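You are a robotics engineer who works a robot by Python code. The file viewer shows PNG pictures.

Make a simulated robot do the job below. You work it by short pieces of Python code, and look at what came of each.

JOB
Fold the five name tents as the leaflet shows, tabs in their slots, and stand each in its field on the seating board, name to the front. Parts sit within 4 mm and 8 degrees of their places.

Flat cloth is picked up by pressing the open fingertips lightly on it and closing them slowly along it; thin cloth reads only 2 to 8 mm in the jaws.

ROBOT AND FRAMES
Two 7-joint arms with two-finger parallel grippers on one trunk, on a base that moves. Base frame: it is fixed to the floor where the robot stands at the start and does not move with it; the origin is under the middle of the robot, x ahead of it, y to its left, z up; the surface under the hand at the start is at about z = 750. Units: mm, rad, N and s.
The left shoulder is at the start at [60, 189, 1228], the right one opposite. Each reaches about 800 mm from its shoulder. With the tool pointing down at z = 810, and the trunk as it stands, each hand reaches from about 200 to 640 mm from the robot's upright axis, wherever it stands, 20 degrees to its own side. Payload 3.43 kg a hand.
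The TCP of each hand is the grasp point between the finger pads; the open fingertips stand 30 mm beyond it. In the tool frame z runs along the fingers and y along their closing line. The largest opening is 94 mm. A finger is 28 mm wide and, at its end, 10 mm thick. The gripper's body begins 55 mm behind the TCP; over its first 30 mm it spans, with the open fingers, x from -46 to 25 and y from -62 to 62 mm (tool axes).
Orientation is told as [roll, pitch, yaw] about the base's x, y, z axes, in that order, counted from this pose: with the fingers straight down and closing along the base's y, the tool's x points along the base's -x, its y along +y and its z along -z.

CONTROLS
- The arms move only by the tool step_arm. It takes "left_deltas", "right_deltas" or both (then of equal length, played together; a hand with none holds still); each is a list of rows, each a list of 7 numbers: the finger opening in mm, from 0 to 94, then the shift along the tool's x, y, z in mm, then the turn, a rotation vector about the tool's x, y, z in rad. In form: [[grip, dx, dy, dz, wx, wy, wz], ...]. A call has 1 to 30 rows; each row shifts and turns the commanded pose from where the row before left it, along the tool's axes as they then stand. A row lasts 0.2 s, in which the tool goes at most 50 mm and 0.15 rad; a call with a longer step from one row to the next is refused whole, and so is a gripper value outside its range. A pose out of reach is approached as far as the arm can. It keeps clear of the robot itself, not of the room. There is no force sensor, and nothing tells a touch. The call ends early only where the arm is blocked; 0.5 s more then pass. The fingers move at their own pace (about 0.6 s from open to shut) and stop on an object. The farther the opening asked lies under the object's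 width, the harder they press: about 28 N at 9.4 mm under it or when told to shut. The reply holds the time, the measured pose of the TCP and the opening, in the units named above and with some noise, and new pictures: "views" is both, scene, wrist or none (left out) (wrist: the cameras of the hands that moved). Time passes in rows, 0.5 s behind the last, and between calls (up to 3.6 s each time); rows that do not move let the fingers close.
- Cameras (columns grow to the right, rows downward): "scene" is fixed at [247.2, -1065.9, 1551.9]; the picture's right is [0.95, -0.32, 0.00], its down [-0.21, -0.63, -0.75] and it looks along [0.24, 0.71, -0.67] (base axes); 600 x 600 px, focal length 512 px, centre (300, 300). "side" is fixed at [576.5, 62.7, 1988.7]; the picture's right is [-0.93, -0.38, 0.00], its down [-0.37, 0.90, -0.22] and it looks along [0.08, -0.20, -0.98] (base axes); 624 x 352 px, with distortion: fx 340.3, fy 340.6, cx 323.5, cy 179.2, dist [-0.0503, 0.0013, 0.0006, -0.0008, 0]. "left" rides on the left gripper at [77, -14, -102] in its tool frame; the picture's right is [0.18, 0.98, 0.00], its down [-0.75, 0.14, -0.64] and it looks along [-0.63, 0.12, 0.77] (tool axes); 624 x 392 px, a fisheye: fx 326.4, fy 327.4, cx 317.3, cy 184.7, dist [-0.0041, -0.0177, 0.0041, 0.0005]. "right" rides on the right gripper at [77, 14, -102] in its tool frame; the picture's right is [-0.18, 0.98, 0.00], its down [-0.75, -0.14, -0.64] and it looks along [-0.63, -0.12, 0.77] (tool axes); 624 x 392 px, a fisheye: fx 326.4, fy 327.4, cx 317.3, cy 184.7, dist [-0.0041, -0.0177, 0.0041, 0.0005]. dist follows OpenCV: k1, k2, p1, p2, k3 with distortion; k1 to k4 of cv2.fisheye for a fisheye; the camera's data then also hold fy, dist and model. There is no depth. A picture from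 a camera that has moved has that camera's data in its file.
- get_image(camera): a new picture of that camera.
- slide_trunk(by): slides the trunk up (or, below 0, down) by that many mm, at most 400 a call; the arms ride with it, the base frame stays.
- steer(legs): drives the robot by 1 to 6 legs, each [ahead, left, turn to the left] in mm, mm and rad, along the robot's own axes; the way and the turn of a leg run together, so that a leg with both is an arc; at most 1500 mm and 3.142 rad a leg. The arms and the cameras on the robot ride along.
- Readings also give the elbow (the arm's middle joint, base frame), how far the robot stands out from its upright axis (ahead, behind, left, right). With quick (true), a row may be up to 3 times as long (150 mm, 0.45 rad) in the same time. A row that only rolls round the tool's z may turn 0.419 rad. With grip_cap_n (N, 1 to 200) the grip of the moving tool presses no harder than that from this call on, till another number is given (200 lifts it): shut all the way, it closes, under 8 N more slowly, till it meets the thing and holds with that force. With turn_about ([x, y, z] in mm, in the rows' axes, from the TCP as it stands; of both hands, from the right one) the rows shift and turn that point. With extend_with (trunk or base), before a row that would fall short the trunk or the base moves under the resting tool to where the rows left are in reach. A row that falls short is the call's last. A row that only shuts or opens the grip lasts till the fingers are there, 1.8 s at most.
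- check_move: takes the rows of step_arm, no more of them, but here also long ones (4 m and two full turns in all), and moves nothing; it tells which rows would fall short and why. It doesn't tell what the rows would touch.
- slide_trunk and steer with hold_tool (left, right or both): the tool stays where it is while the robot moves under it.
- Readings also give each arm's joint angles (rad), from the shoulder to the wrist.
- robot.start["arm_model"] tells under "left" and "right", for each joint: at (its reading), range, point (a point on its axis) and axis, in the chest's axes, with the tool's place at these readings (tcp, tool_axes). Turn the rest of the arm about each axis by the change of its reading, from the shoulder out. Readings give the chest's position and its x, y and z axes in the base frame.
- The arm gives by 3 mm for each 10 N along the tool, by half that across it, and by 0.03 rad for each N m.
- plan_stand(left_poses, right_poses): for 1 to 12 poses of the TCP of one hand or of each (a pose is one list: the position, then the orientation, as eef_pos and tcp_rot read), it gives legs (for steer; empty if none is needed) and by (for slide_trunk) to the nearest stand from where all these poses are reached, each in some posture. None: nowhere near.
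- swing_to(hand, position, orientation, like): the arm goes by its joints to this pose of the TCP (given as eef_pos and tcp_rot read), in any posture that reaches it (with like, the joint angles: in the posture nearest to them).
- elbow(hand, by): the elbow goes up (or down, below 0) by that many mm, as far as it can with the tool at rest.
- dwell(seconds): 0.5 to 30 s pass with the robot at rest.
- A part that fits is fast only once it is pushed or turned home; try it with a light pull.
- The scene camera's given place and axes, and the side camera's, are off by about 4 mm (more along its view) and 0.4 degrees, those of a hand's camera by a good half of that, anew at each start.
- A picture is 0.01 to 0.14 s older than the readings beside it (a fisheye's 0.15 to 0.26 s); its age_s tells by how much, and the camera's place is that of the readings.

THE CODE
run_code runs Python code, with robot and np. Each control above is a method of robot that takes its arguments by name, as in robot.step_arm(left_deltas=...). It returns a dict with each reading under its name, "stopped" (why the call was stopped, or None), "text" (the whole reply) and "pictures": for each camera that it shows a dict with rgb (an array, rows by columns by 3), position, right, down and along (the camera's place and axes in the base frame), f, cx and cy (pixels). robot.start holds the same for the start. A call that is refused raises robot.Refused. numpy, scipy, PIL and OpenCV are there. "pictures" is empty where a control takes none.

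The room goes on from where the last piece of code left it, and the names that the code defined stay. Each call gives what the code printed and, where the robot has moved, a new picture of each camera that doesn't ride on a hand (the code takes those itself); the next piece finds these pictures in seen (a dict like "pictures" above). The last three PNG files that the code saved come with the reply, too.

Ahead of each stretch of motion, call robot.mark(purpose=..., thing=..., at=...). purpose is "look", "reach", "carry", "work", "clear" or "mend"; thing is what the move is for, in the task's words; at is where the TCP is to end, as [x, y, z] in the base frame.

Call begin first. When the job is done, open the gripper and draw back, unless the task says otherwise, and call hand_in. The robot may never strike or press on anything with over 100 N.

Request:
begin()

```text
The code runs in /workdir/runs/start0.
time: 0.0
left_eef_pos: [485.8, 56.9, 1006.3]
left_tcp_rot: [-0.001, 0.001, 0.001]
left_width: 94.1
left_joint angles: [-0.302, 0.686, 0.319, 1.485, 0.0, 0.649, 0.302]
left_elbow: [301.6, 114.6, 1406.2]
right_eef_pos: [304.0, -279.8, 1032.8]
right_tcp_rot: [0.001, 0.001, 0.0]
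right_width: 93.9
right_joint angles: [0.358, 0.028, 0.698, 2.073, 0.0, 0.342, -0.358]
right_elbow: [188.6, -237.4, 1484.8]
trunk travel left (down, up): [-800.0, 190.0]
robot x, y, heading: [-0.9, 0.2, -0.0]
stands out: [537.0, 230.0, 270.0, 342.0]
chest position: [2.6, -1.2, 1228.6]
chest axes: [[1.0, 0.0, -0.0015], [0.0, 1.0, 0.0007], [0.0015, -0.0007, 1.0]]
at 0 s; pictures: scene, side
```

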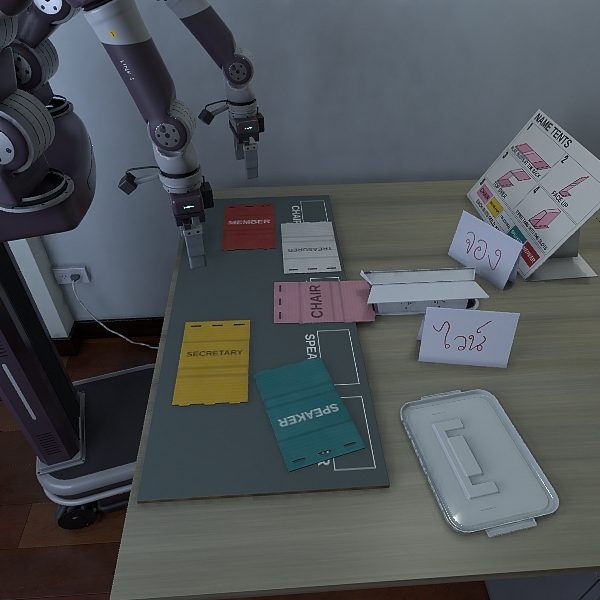

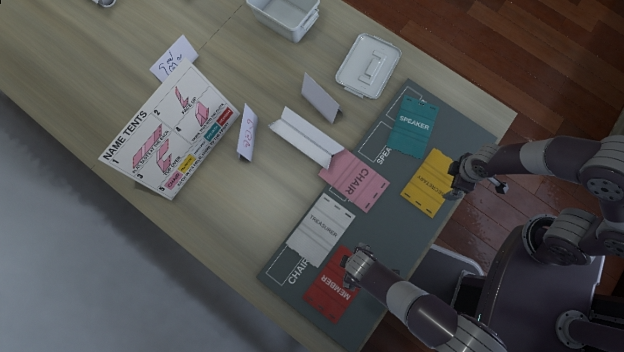

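```python
from PIL import Image
import cv2
print(robot.start.keys())
P=robot.start['pictures']
for k,v in P.items():
    print(k,{a:(b if a!='rgb' else b.shape) for a,b in v.items()})
def save(img,name,box=None,s=1):
    im=Image.fromarray(img.astype(np.uint8))
    if box: im=im.crop(box)
    if s!=1: im=im.resize((int(im.width*s),int(im.height*s)),Image.LANCZOS)
    im.save(name)
save(P['scene']['rgb'],'a.png',(450,95,600,300),6)
save(P['side']['rgb'],'b.png',(85,50,250,210),7)
save(P['scene']['rgb'],'c.png',(340,240,520,340),7)
print(robot.start['arm_model'])
```

```text
dict_keys(['stopped', 'text', 'time', 'left_eef_pos', 'left_tcp_rot', 'left_width', 'left_joint angles', 'left_elbow', 'right_eef_pos', 'right_tcp_rot', 'right_width', 'right_joint angles', 'right_elbow', 'trunk travel left (down, up)', 'robot x, y, heading', 'stands out', 'chest position', 'chest axes', 'pictures', 'arm_model'])
scene {'position': array([  247.2, -1065.9,  1551.9]), 'right': array([ 0.9481, -0.3179,  0.    ]), 'down': array([-0.2114, -0.6306, -0.7467]), 'along': array([ 0.2374,  0.708 , -0.6651]), 'f': 511.7, 'cx': 300.0, 'cy': 300.0, 'age_s': 0.11, 'rgb': (600, 600, 3)}
right {'position': array([ 227.3, -266.7, 1134.8]), 'right': array([0.1831, 0.9831, 0.001 ]), 'down': array([ 0.7547, -0.1412,  0.6407]), 'along': array([ 0.6299, -0.1166, -0.7678]), 'f': 326.4, 'cx': 317.3, 'cy': 184.7, 'fy': 327.4, 'dist': array([-0.0041, -0.0177,  0.0041,  0.0005]), 'model': 'fisheye', 'age_s': 0.178, 'rgb': (392, 624, 3)}
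left {'position': array([ 411.5,   42.6, 1107.3]), 'right': array([-1.831e-01,  9.831e-01,  9.000e-04]), 'down': array([0.7533, 0.1397, 0.6427]), 'along': array([ 0.6316,  0.1184, -0.7661]), 'f': 326.4, 'cx': 317.3, 'cy': 184.7, 'fy': 327.4, 'dist': array([-0.0041, -0.0177,  0.0041,  0.0005]), 'model': 'fisheye', 'age_s': 0.215, 'rgb': (392, 624, 3)}
side {'position': array([ 576.5,   62.7, 1988.7]), 'right': array([-0.9266, -0.3762,  0.    ]), 'down': array([-0.367 ,  0.904 , -0.2192]), 'along': array([ 0.0825, -0.2031, -0.9757]), 'f': 340.3, 'cx': 323.5, 'cy': 179.2, 'fy': 340.6, 'dist': array([-0.0503,  0.0013,  0.0006, -0.0008,  0.    ]), 'model': 'radial', 'age_s': 0.057, 'rgb': (352, 624, 3)}
{'left': {'at': [-0.30142, 0.68644, 0.31922, 1.48545, -0.00035, 0.64996, 0.30159], 'range': [[-2.25147, 2.25147], [-0.31416, 2.70526], [-0.45379, 1.65806], [0.03491, 2.56563], [-2.86234, 2.86234], [-2.00713, 0.95993], [-3.00197, 3.00197]], 'point': [[58.3, 189.6, -99.6], [58.1, 189.6, 0.4], [154.0, 159.9, 123.3], [299.7, 114.6, 179.3], [376.2, 90.8, 131.6], [482.8, 57.6, -14.6], [482.9, 57.6, -84.6]], 'axis': [[-0.0015, 0.0007, 1.0], [0.2968, 0.9549, -0.0002], [0.2968, 0.9549, -0.0002], [0.2968, 0.9549, -0.0002], [-0.5795, 0.1803, 0.7948], [0.2971, 0.9549, 0.0], [-0.0021, 0.0006, 1.0]], 'slides': [False, False, False, False, False, False, False], 'tcp': [483.2, 57.5, -219.6], 'tool_axes': [[-1.0, 0.0001, -0.0021], [0.0001, 1.0, -0.0006], [0.0021, -0.0006, -1.0]]}, 'right': {'at': [0.35797, 0.02723, 0.699, 2.07258, 0.0007, 0.34226, -0.35867], 'range': [[-2.25147, 2.25147], [-0.31416, 2.70526], [-0.45379, 1.65806], [0.03491, 2.56563], [-2.86234, 2.86234], [-2.00713, 0.95993], [-3.00197, 3.00197]], 'point': [[58.3, -188.1, -99.4], [58.1, -188.0, 0.6], [61.9, -189.4, 159.3], [184.8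, -235.4, 255.2], [242.8, -257.1, 185.5], [300.9, -278.8, 12.4], [301.1, -278.9, -57.6]], 'axis': [[0.0015, -0.0007, -1.0], [0.3503, 0.9366, -0.0001], [0.3503, 0.9366, -0.0001], [0.3503, 0.9366, -0.0001], [0.3163, -0.1184, -0.9412], [0.3509, 0.9364, 0.0001], [0.0021, -0.0006, -1.0]], 'slides': [False, False, False, False, False, False, False], 'tcp': [301.4, -279.0, -192.6], 'tool_axes': [[-1.0, -0.0001, -0.0021], [-0.0001, 1.0, -0.0006], [0.0021, -0.0006, -1.0]]}}
at 0 s; pictures: a.png, b.png, c.png
```

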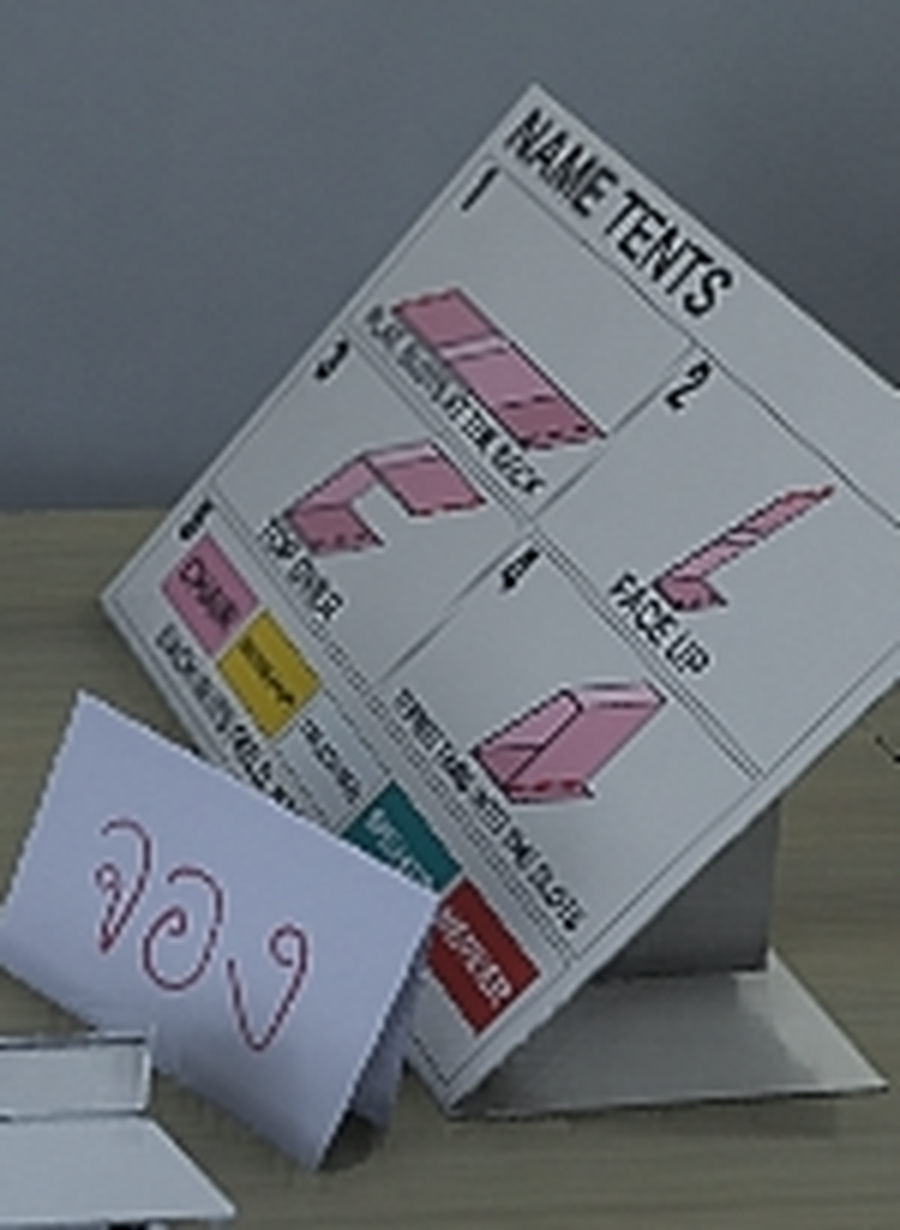

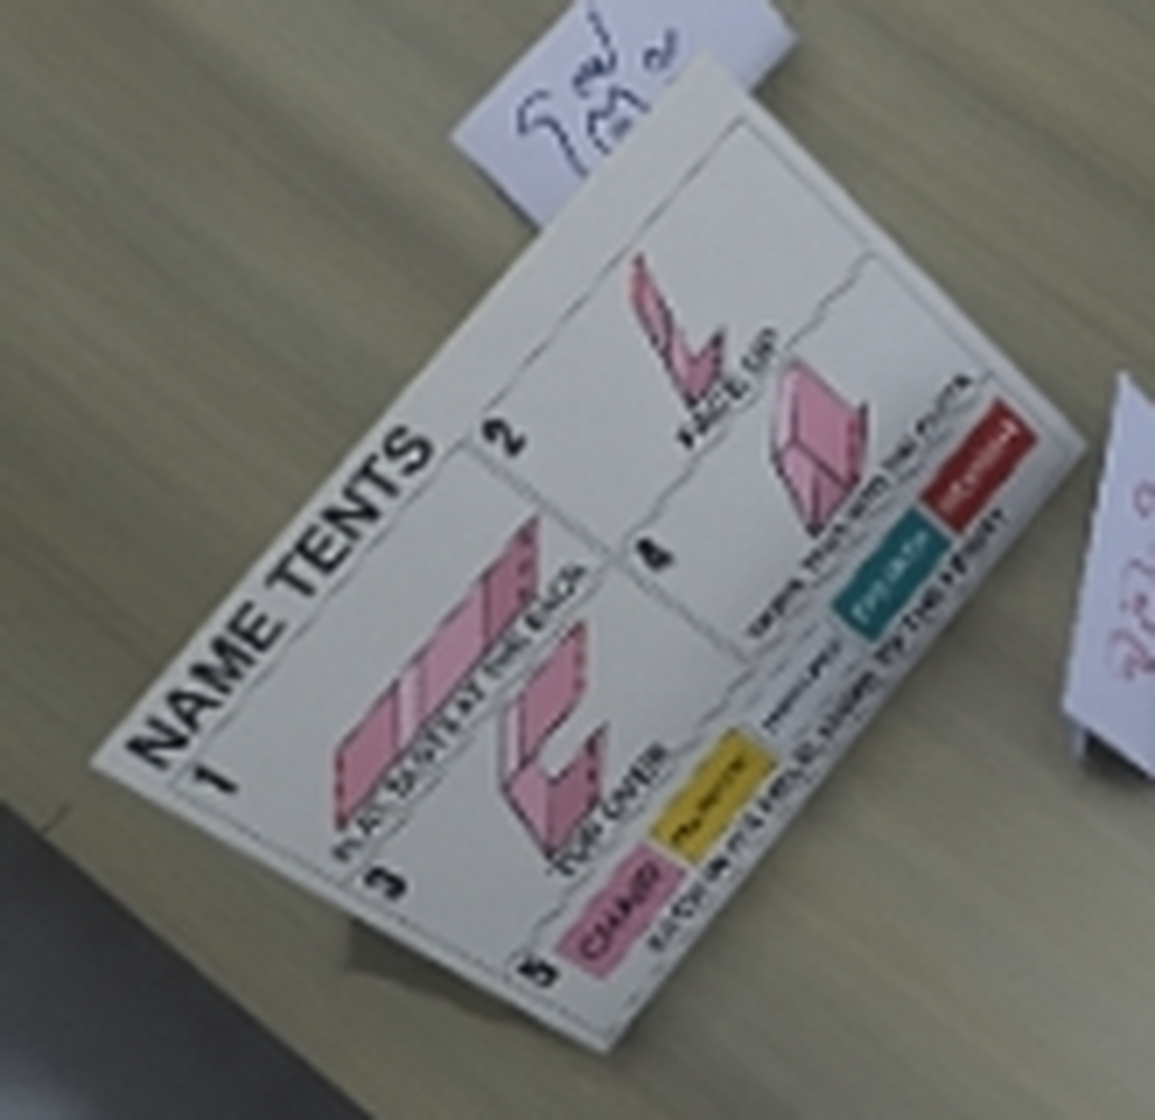

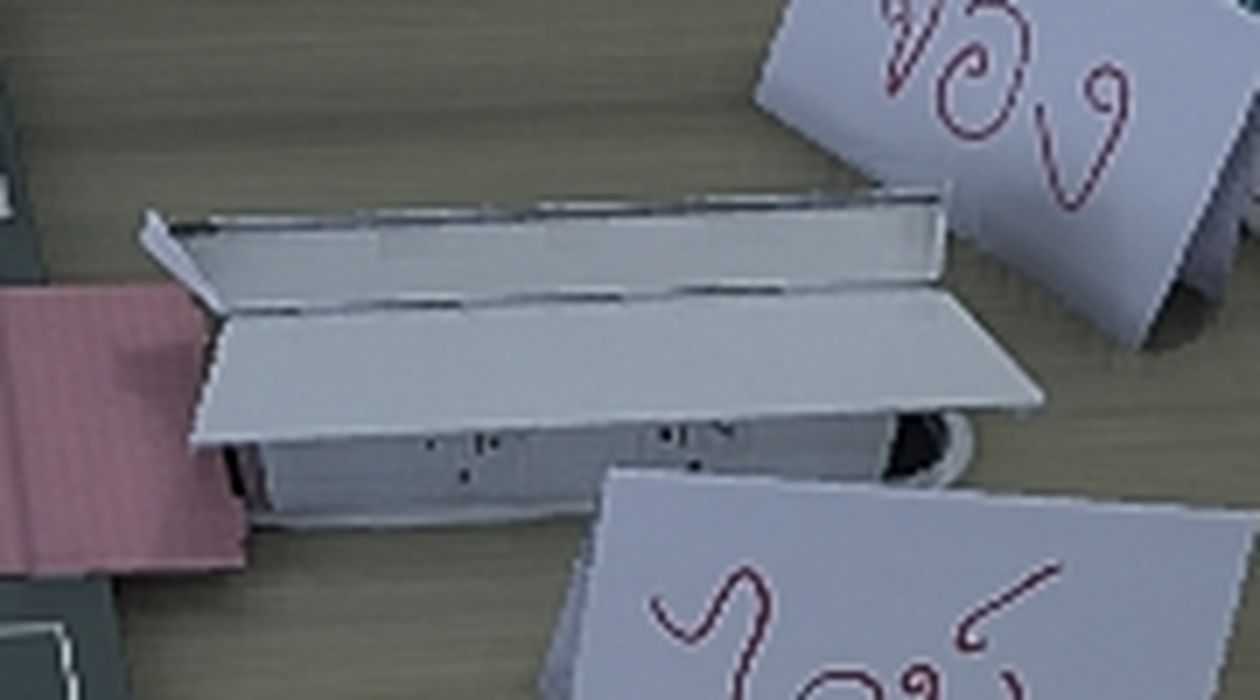

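```python
save(P['left']['rgb'],'a.png',None,2)
save(P['right']['rgb'],'b.png',None,2)
def proj(c,X):
    X=np.asarray(X,float); sh=X.shape[:-1]; X=X.reshape(-1,3)
    d=X-np.asarray(c['position'])
    x=d@np.asarray(c['right']); y=d@np.asarray(c['down']); z=d@np.asarray(c['along'])
    m=c.get('model'); f=c['f']; fy=c.get('fy',f)
    if m=='fisheye':
        r=np.hypot(x,y); th=np.arctan2(r,z); k=c['dist']
        td=th*(1+k[0]*th**2+k[1]*th**4+k[2]*th**6+k[3]*th**8)
        s=td/np.maximum(r,1e-9); u=x*s; v=y*s
    else:
        u=x/z; v=y/z
        if m=='radial':
            k1,k2,p1,p2,k3=c['dist']; r2=u*u+v*v; q=1+k1*r2+k2*r2**2+k3*r2**3
            u,v=u*q+2*p1*u*v+p2*(r2+2*u*u), v*q+p1*(r2+2*v*v)+2*p2*u*v
    return np.stack([c['cx']+f*u,c['cy']+fy*v],-1).reshape(sh+(2,))
def ray(c,uv):
    u=(uv[0]-c['cx'])/c['f']; v=(uv[1]-c['cy'])/c.get('fy',c['f']); m=c.get('model')
    if m=='fisheye':
        td=np.hypot(u,v); k=c['dist']; th=td
        for i in range(20): th=td/(1+k[0]*th**2+k[1]*th**4+k[2]*th**6+k[3]*th**8)
        s=np.sin(th)/max(td,1e-9); d=np.array([u*s,v*s,np.cos(th)])
    else:
        if m=='radial':
            k1,k2,p1,p2,k3=c['dist']; u0,v0=u,v
            for i in range(20):
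                r2=u*u+v*v; q=1+k1*r2+k2*r2**2+k3*r2**3
                u,v=(u0-2*p1*u*v-p2*(r2+2*u*u))/q,(v0-p1*(r2+2*v*v)-2*p2*u*v)/q
        d=np.array([u,v,1.])
    w=d[0]*np.asarray(c['right'])+d[1]*np.asarray(c['down'])+d[2]*np.asarray(c['along'])
    return w/np.linalg.norm(w)
def hit(c,uv,z):
    d=ray(c,uv); p=np.asarray(c['position']); return p+d*(z-p[2])/d[2]
def tri(obs):
    A=np.zeros((3,3)); b=np.zeros(3)
    for c,uv in obs:
        d=ray(c,uv); M=np.eye(3)-np.outer(d,d); A+=M; b+=M@np.asarray(c['position'])
    X=np.linalg.solve(A,b)
    return X,[np.round(proj(c,X)-np.array(uv),1) for c,uv in obs]
def top(c,z,x0,x1,y0,y1,s=1.,grid=50):
    # picture: up = +x, left = +y
    xs=x1-(np.arange(int((x1-x0)*s))+.5)/s; ys=y1-(np.arange(int((y1-y0)*s))+.5)/s
    XX,YY=np.meshgrid(xs,ys,indexing='ij')
    uv=proj(c,np.stack([XX,YY,np.full_like(XX,z)],-1)).astype(np.float32)
    im=cv2.remap(np.ascontiguousarray(c['rgb']),uv[...,0],uv[...,1],cv2.INTER_CUBIC).copy()
    if grid:
        for x in np.arange(np.ceil(x0/grid)*grid,x1,grid):
            r=int((x1-x)*s); cv2.line(im,(0,r),(12,r),(255,255,0),1); cv2.putText(im,str(int(x)),(14,r+4),0,.4,(255,255,0),1)
            for y in np.arange(np.ceil(y0/grid)*grid,y1,grid):
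                cv2.circle(im,(int((y1-y)*s),r),1,(255,255,0),-1)
        for y in np.arange(np.ceil(y0/grid)*grid,y1,grid):
            q=int((y1-y)*s); cv2.line(im,(q,0),(q,12),(255,255,0),1); cv2.putText(im,str(int(y)),(q-12,24),0,.4,(255,255,0),1)
    return im
a=top(P['scene'],755,150,800,-650,500,1.1); b=top(P['side'],755,150,800,-650,500,1.1)
save(np.vstack([a,b]),'c.png')
```

```text
at 0 s; pictures: a.png, b.png, c.png
```

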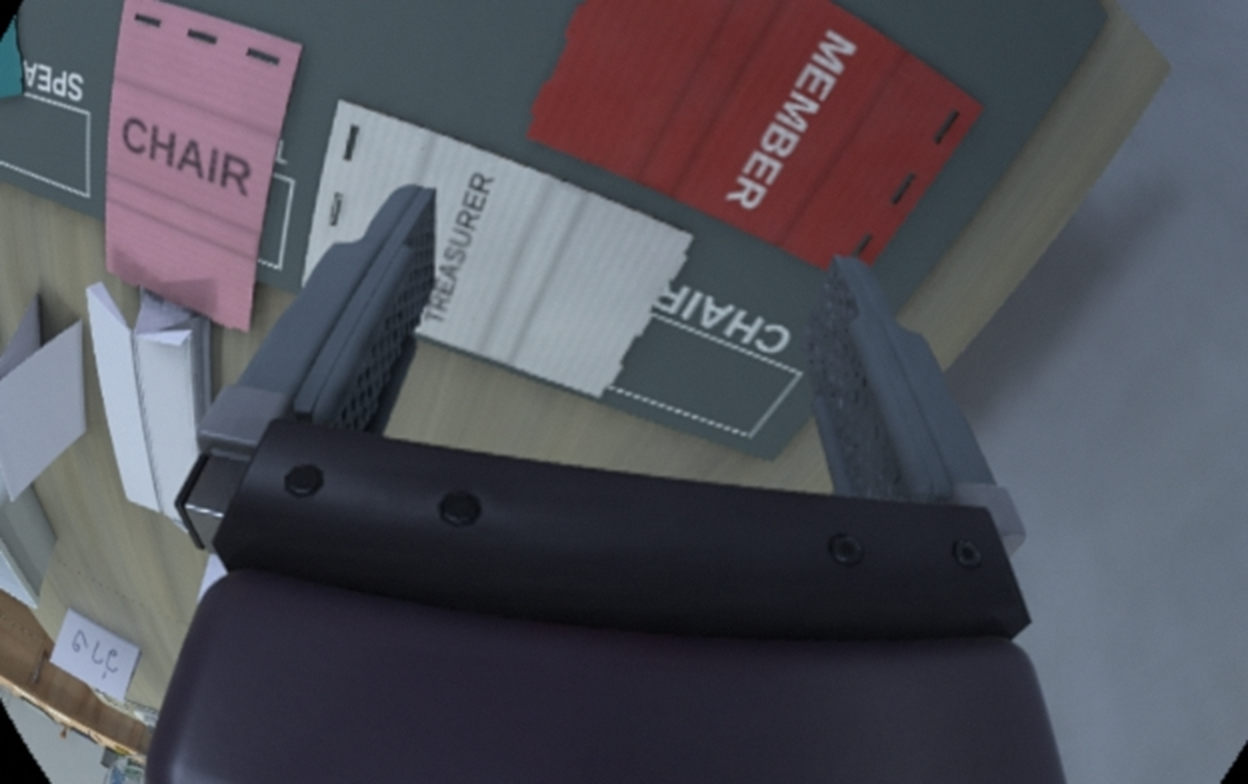

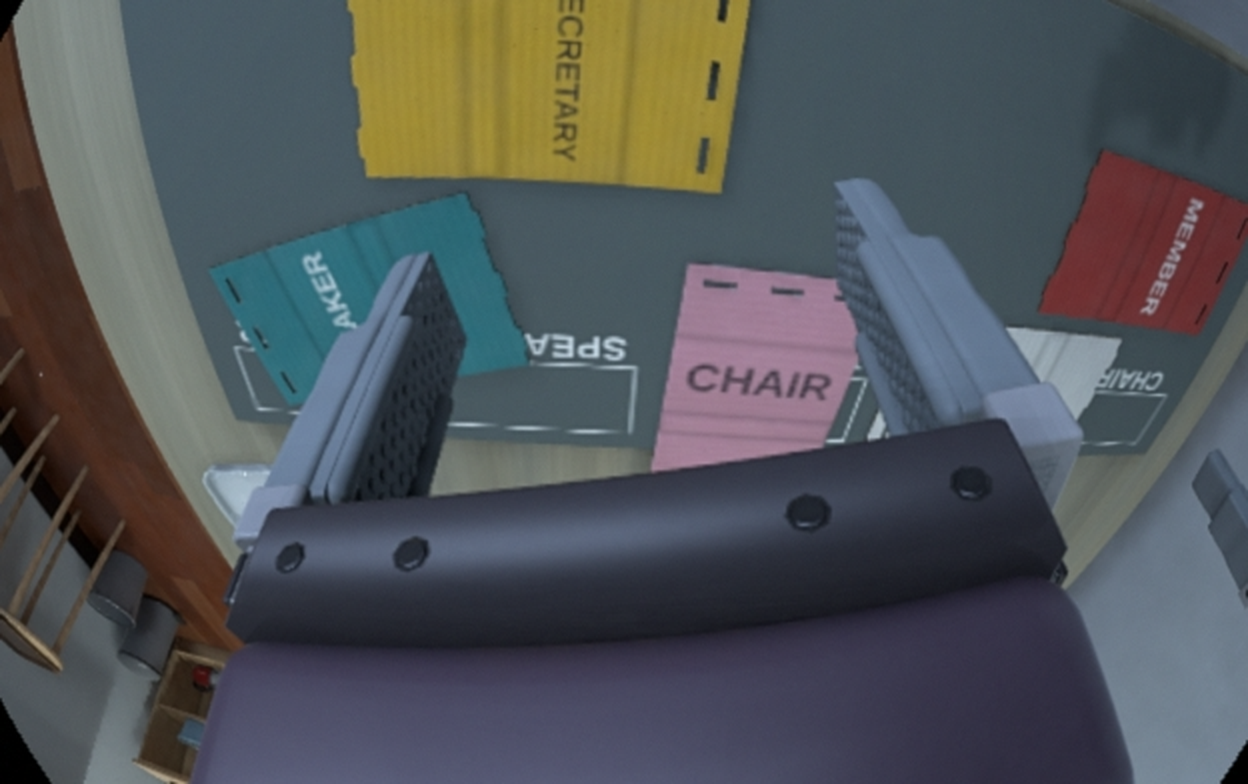

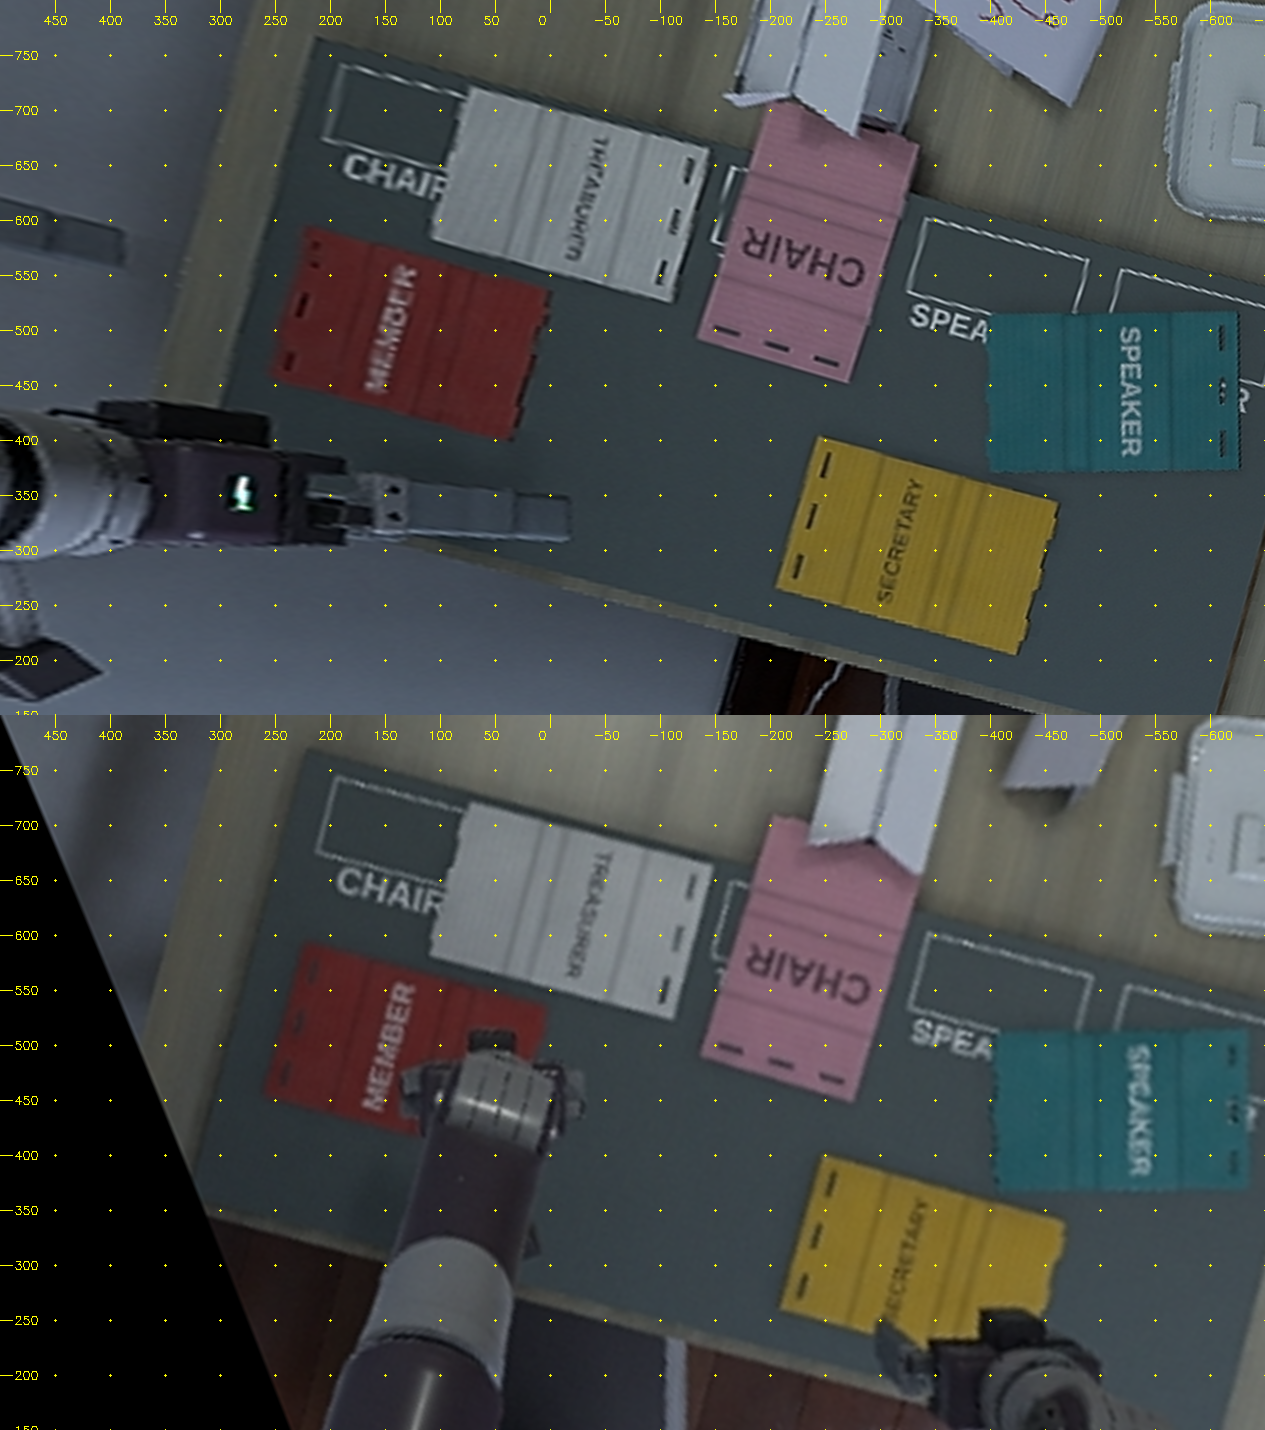

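```python
def grab(cam,n=1):
    cs=[robot.get_image(camera=cam)['pictures'][cam] for i in range(n)]
    c=dict(cs[-1]); c['rgb']=np.clip(np.mean([k['rgb'].astype(float) for k in cs],0)+.5,0,255).astype(np.uint8)
    for key in ['position','right','down','along']: c[key]=np.mean([k[key] for k in cs],0)
    return c
S0={k:grab(k,6) for k in ['scene','side','left','right']}
# leaflet rectified
def rect(c,pts,W,H):
    M=cv2.getPerspectiveTransform(np.float32(pts),np.float32([[0,0],[W,0],[W,H],[0,H]]))
    return cv2.warpPerspective(c['rgb'],M,(W,H),flags=cv2.INTER_LANCZOS4)
p=[(85+92/7,50+765/7),(85+710/7,50+55/7),(85+1085/7,50+447/7),(85+605/7,50+1052/7)]
a=rect(S0['side'],np.array(p)-.5,800,800)
p=[(450+535/6,95+85/6),(450+1130/6,95+560/6),(450+450/6,95+1115/6),(450+100/6,95+597/6)]
b=rect(S0['scene'],np.array(p)-.5,800,800)
save(np.hstack([a,b]),'a.png')
save(top(S0['left'],755,380,780,-360,280,2.2),'b.png')
save(top(S0['right'],755,180,680,-680,-100,2.2),'c.png')
```

```text
at 0 s; pictures: a.png, b.png, c.png
```

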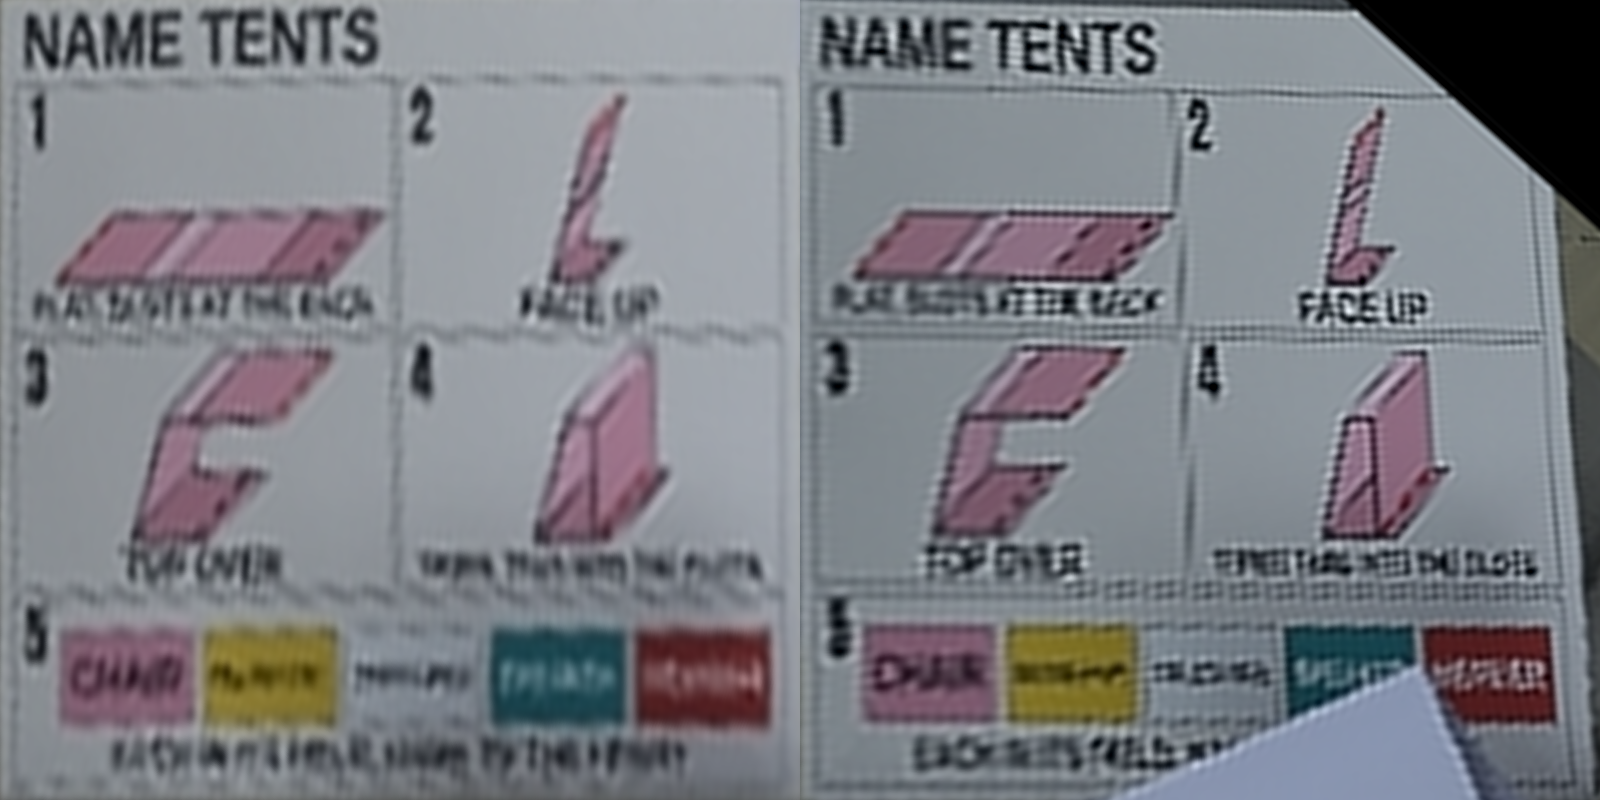

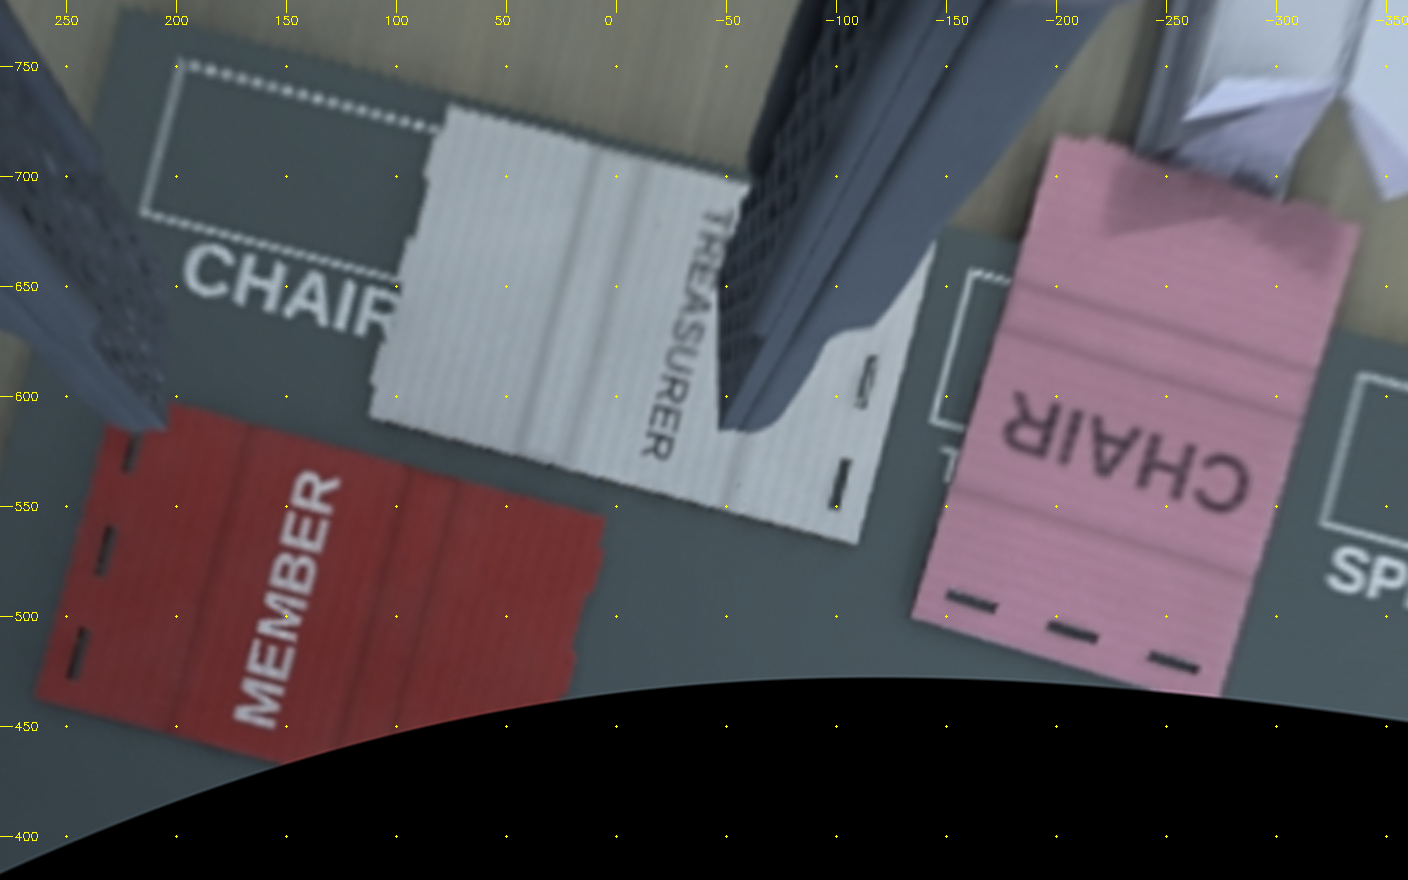

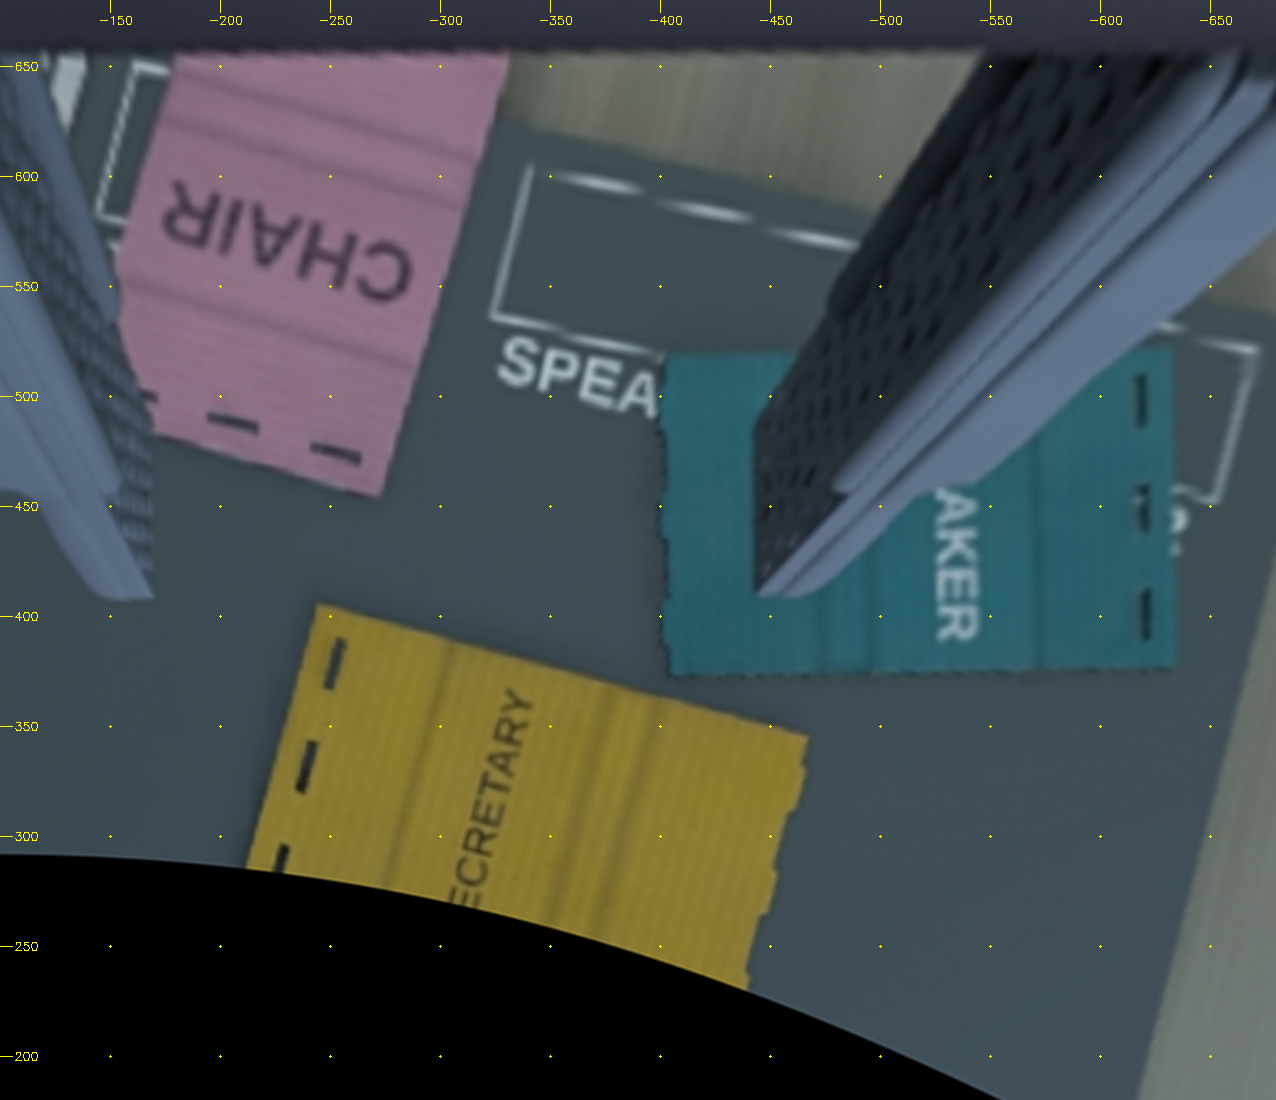

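```python
def zoom(c,box,s,marks=None,step=10):
    x0,y0,x1,y1=box
    im=np.array(Image.fromarray(c['rgb']).crop(box).resize((int((x1-x0)*s),int((y1-y0)*s)),Image.BICUBIC)).copy()
    f=lambda u,v:(int(round((u+.5-x0)*s-.5)),int(round((v+.5-y0)*s-.5)))
    for u in range((x0//step+1)*step,x1,step):
        q=f(u,y0)[0]; cv2.line(im,(q,0),(q,8),(255,255,0),1); cv2.putText(im,str(u),(q-12,20),0,.38,(255,255,0),1)
    for v in range((y0//step+1)*step,y1,step):
        q=f(x0,v)[1]; cv2.line(im,(0,q),(8,q),(255,255,0),1); cv2.putText(im,str(v),(10,q+4),0,.38,(255,255,0),1)
    if marks is not None:
        for u,v in marks: cv2.circle(im,f(u,v),2,(255,0,0),-1)
    return im
save(zoom(S0['scene'],(100,420,420,600),4.5),'a.png')
save(zoom(S0['scene'],(160,300,400,490),6),'b.png')
save(zoom(S0['right'],(160,0,400,110),6),'c.png')
```

```text
at 0 s; pictures: a.png, b.png, c.png
```

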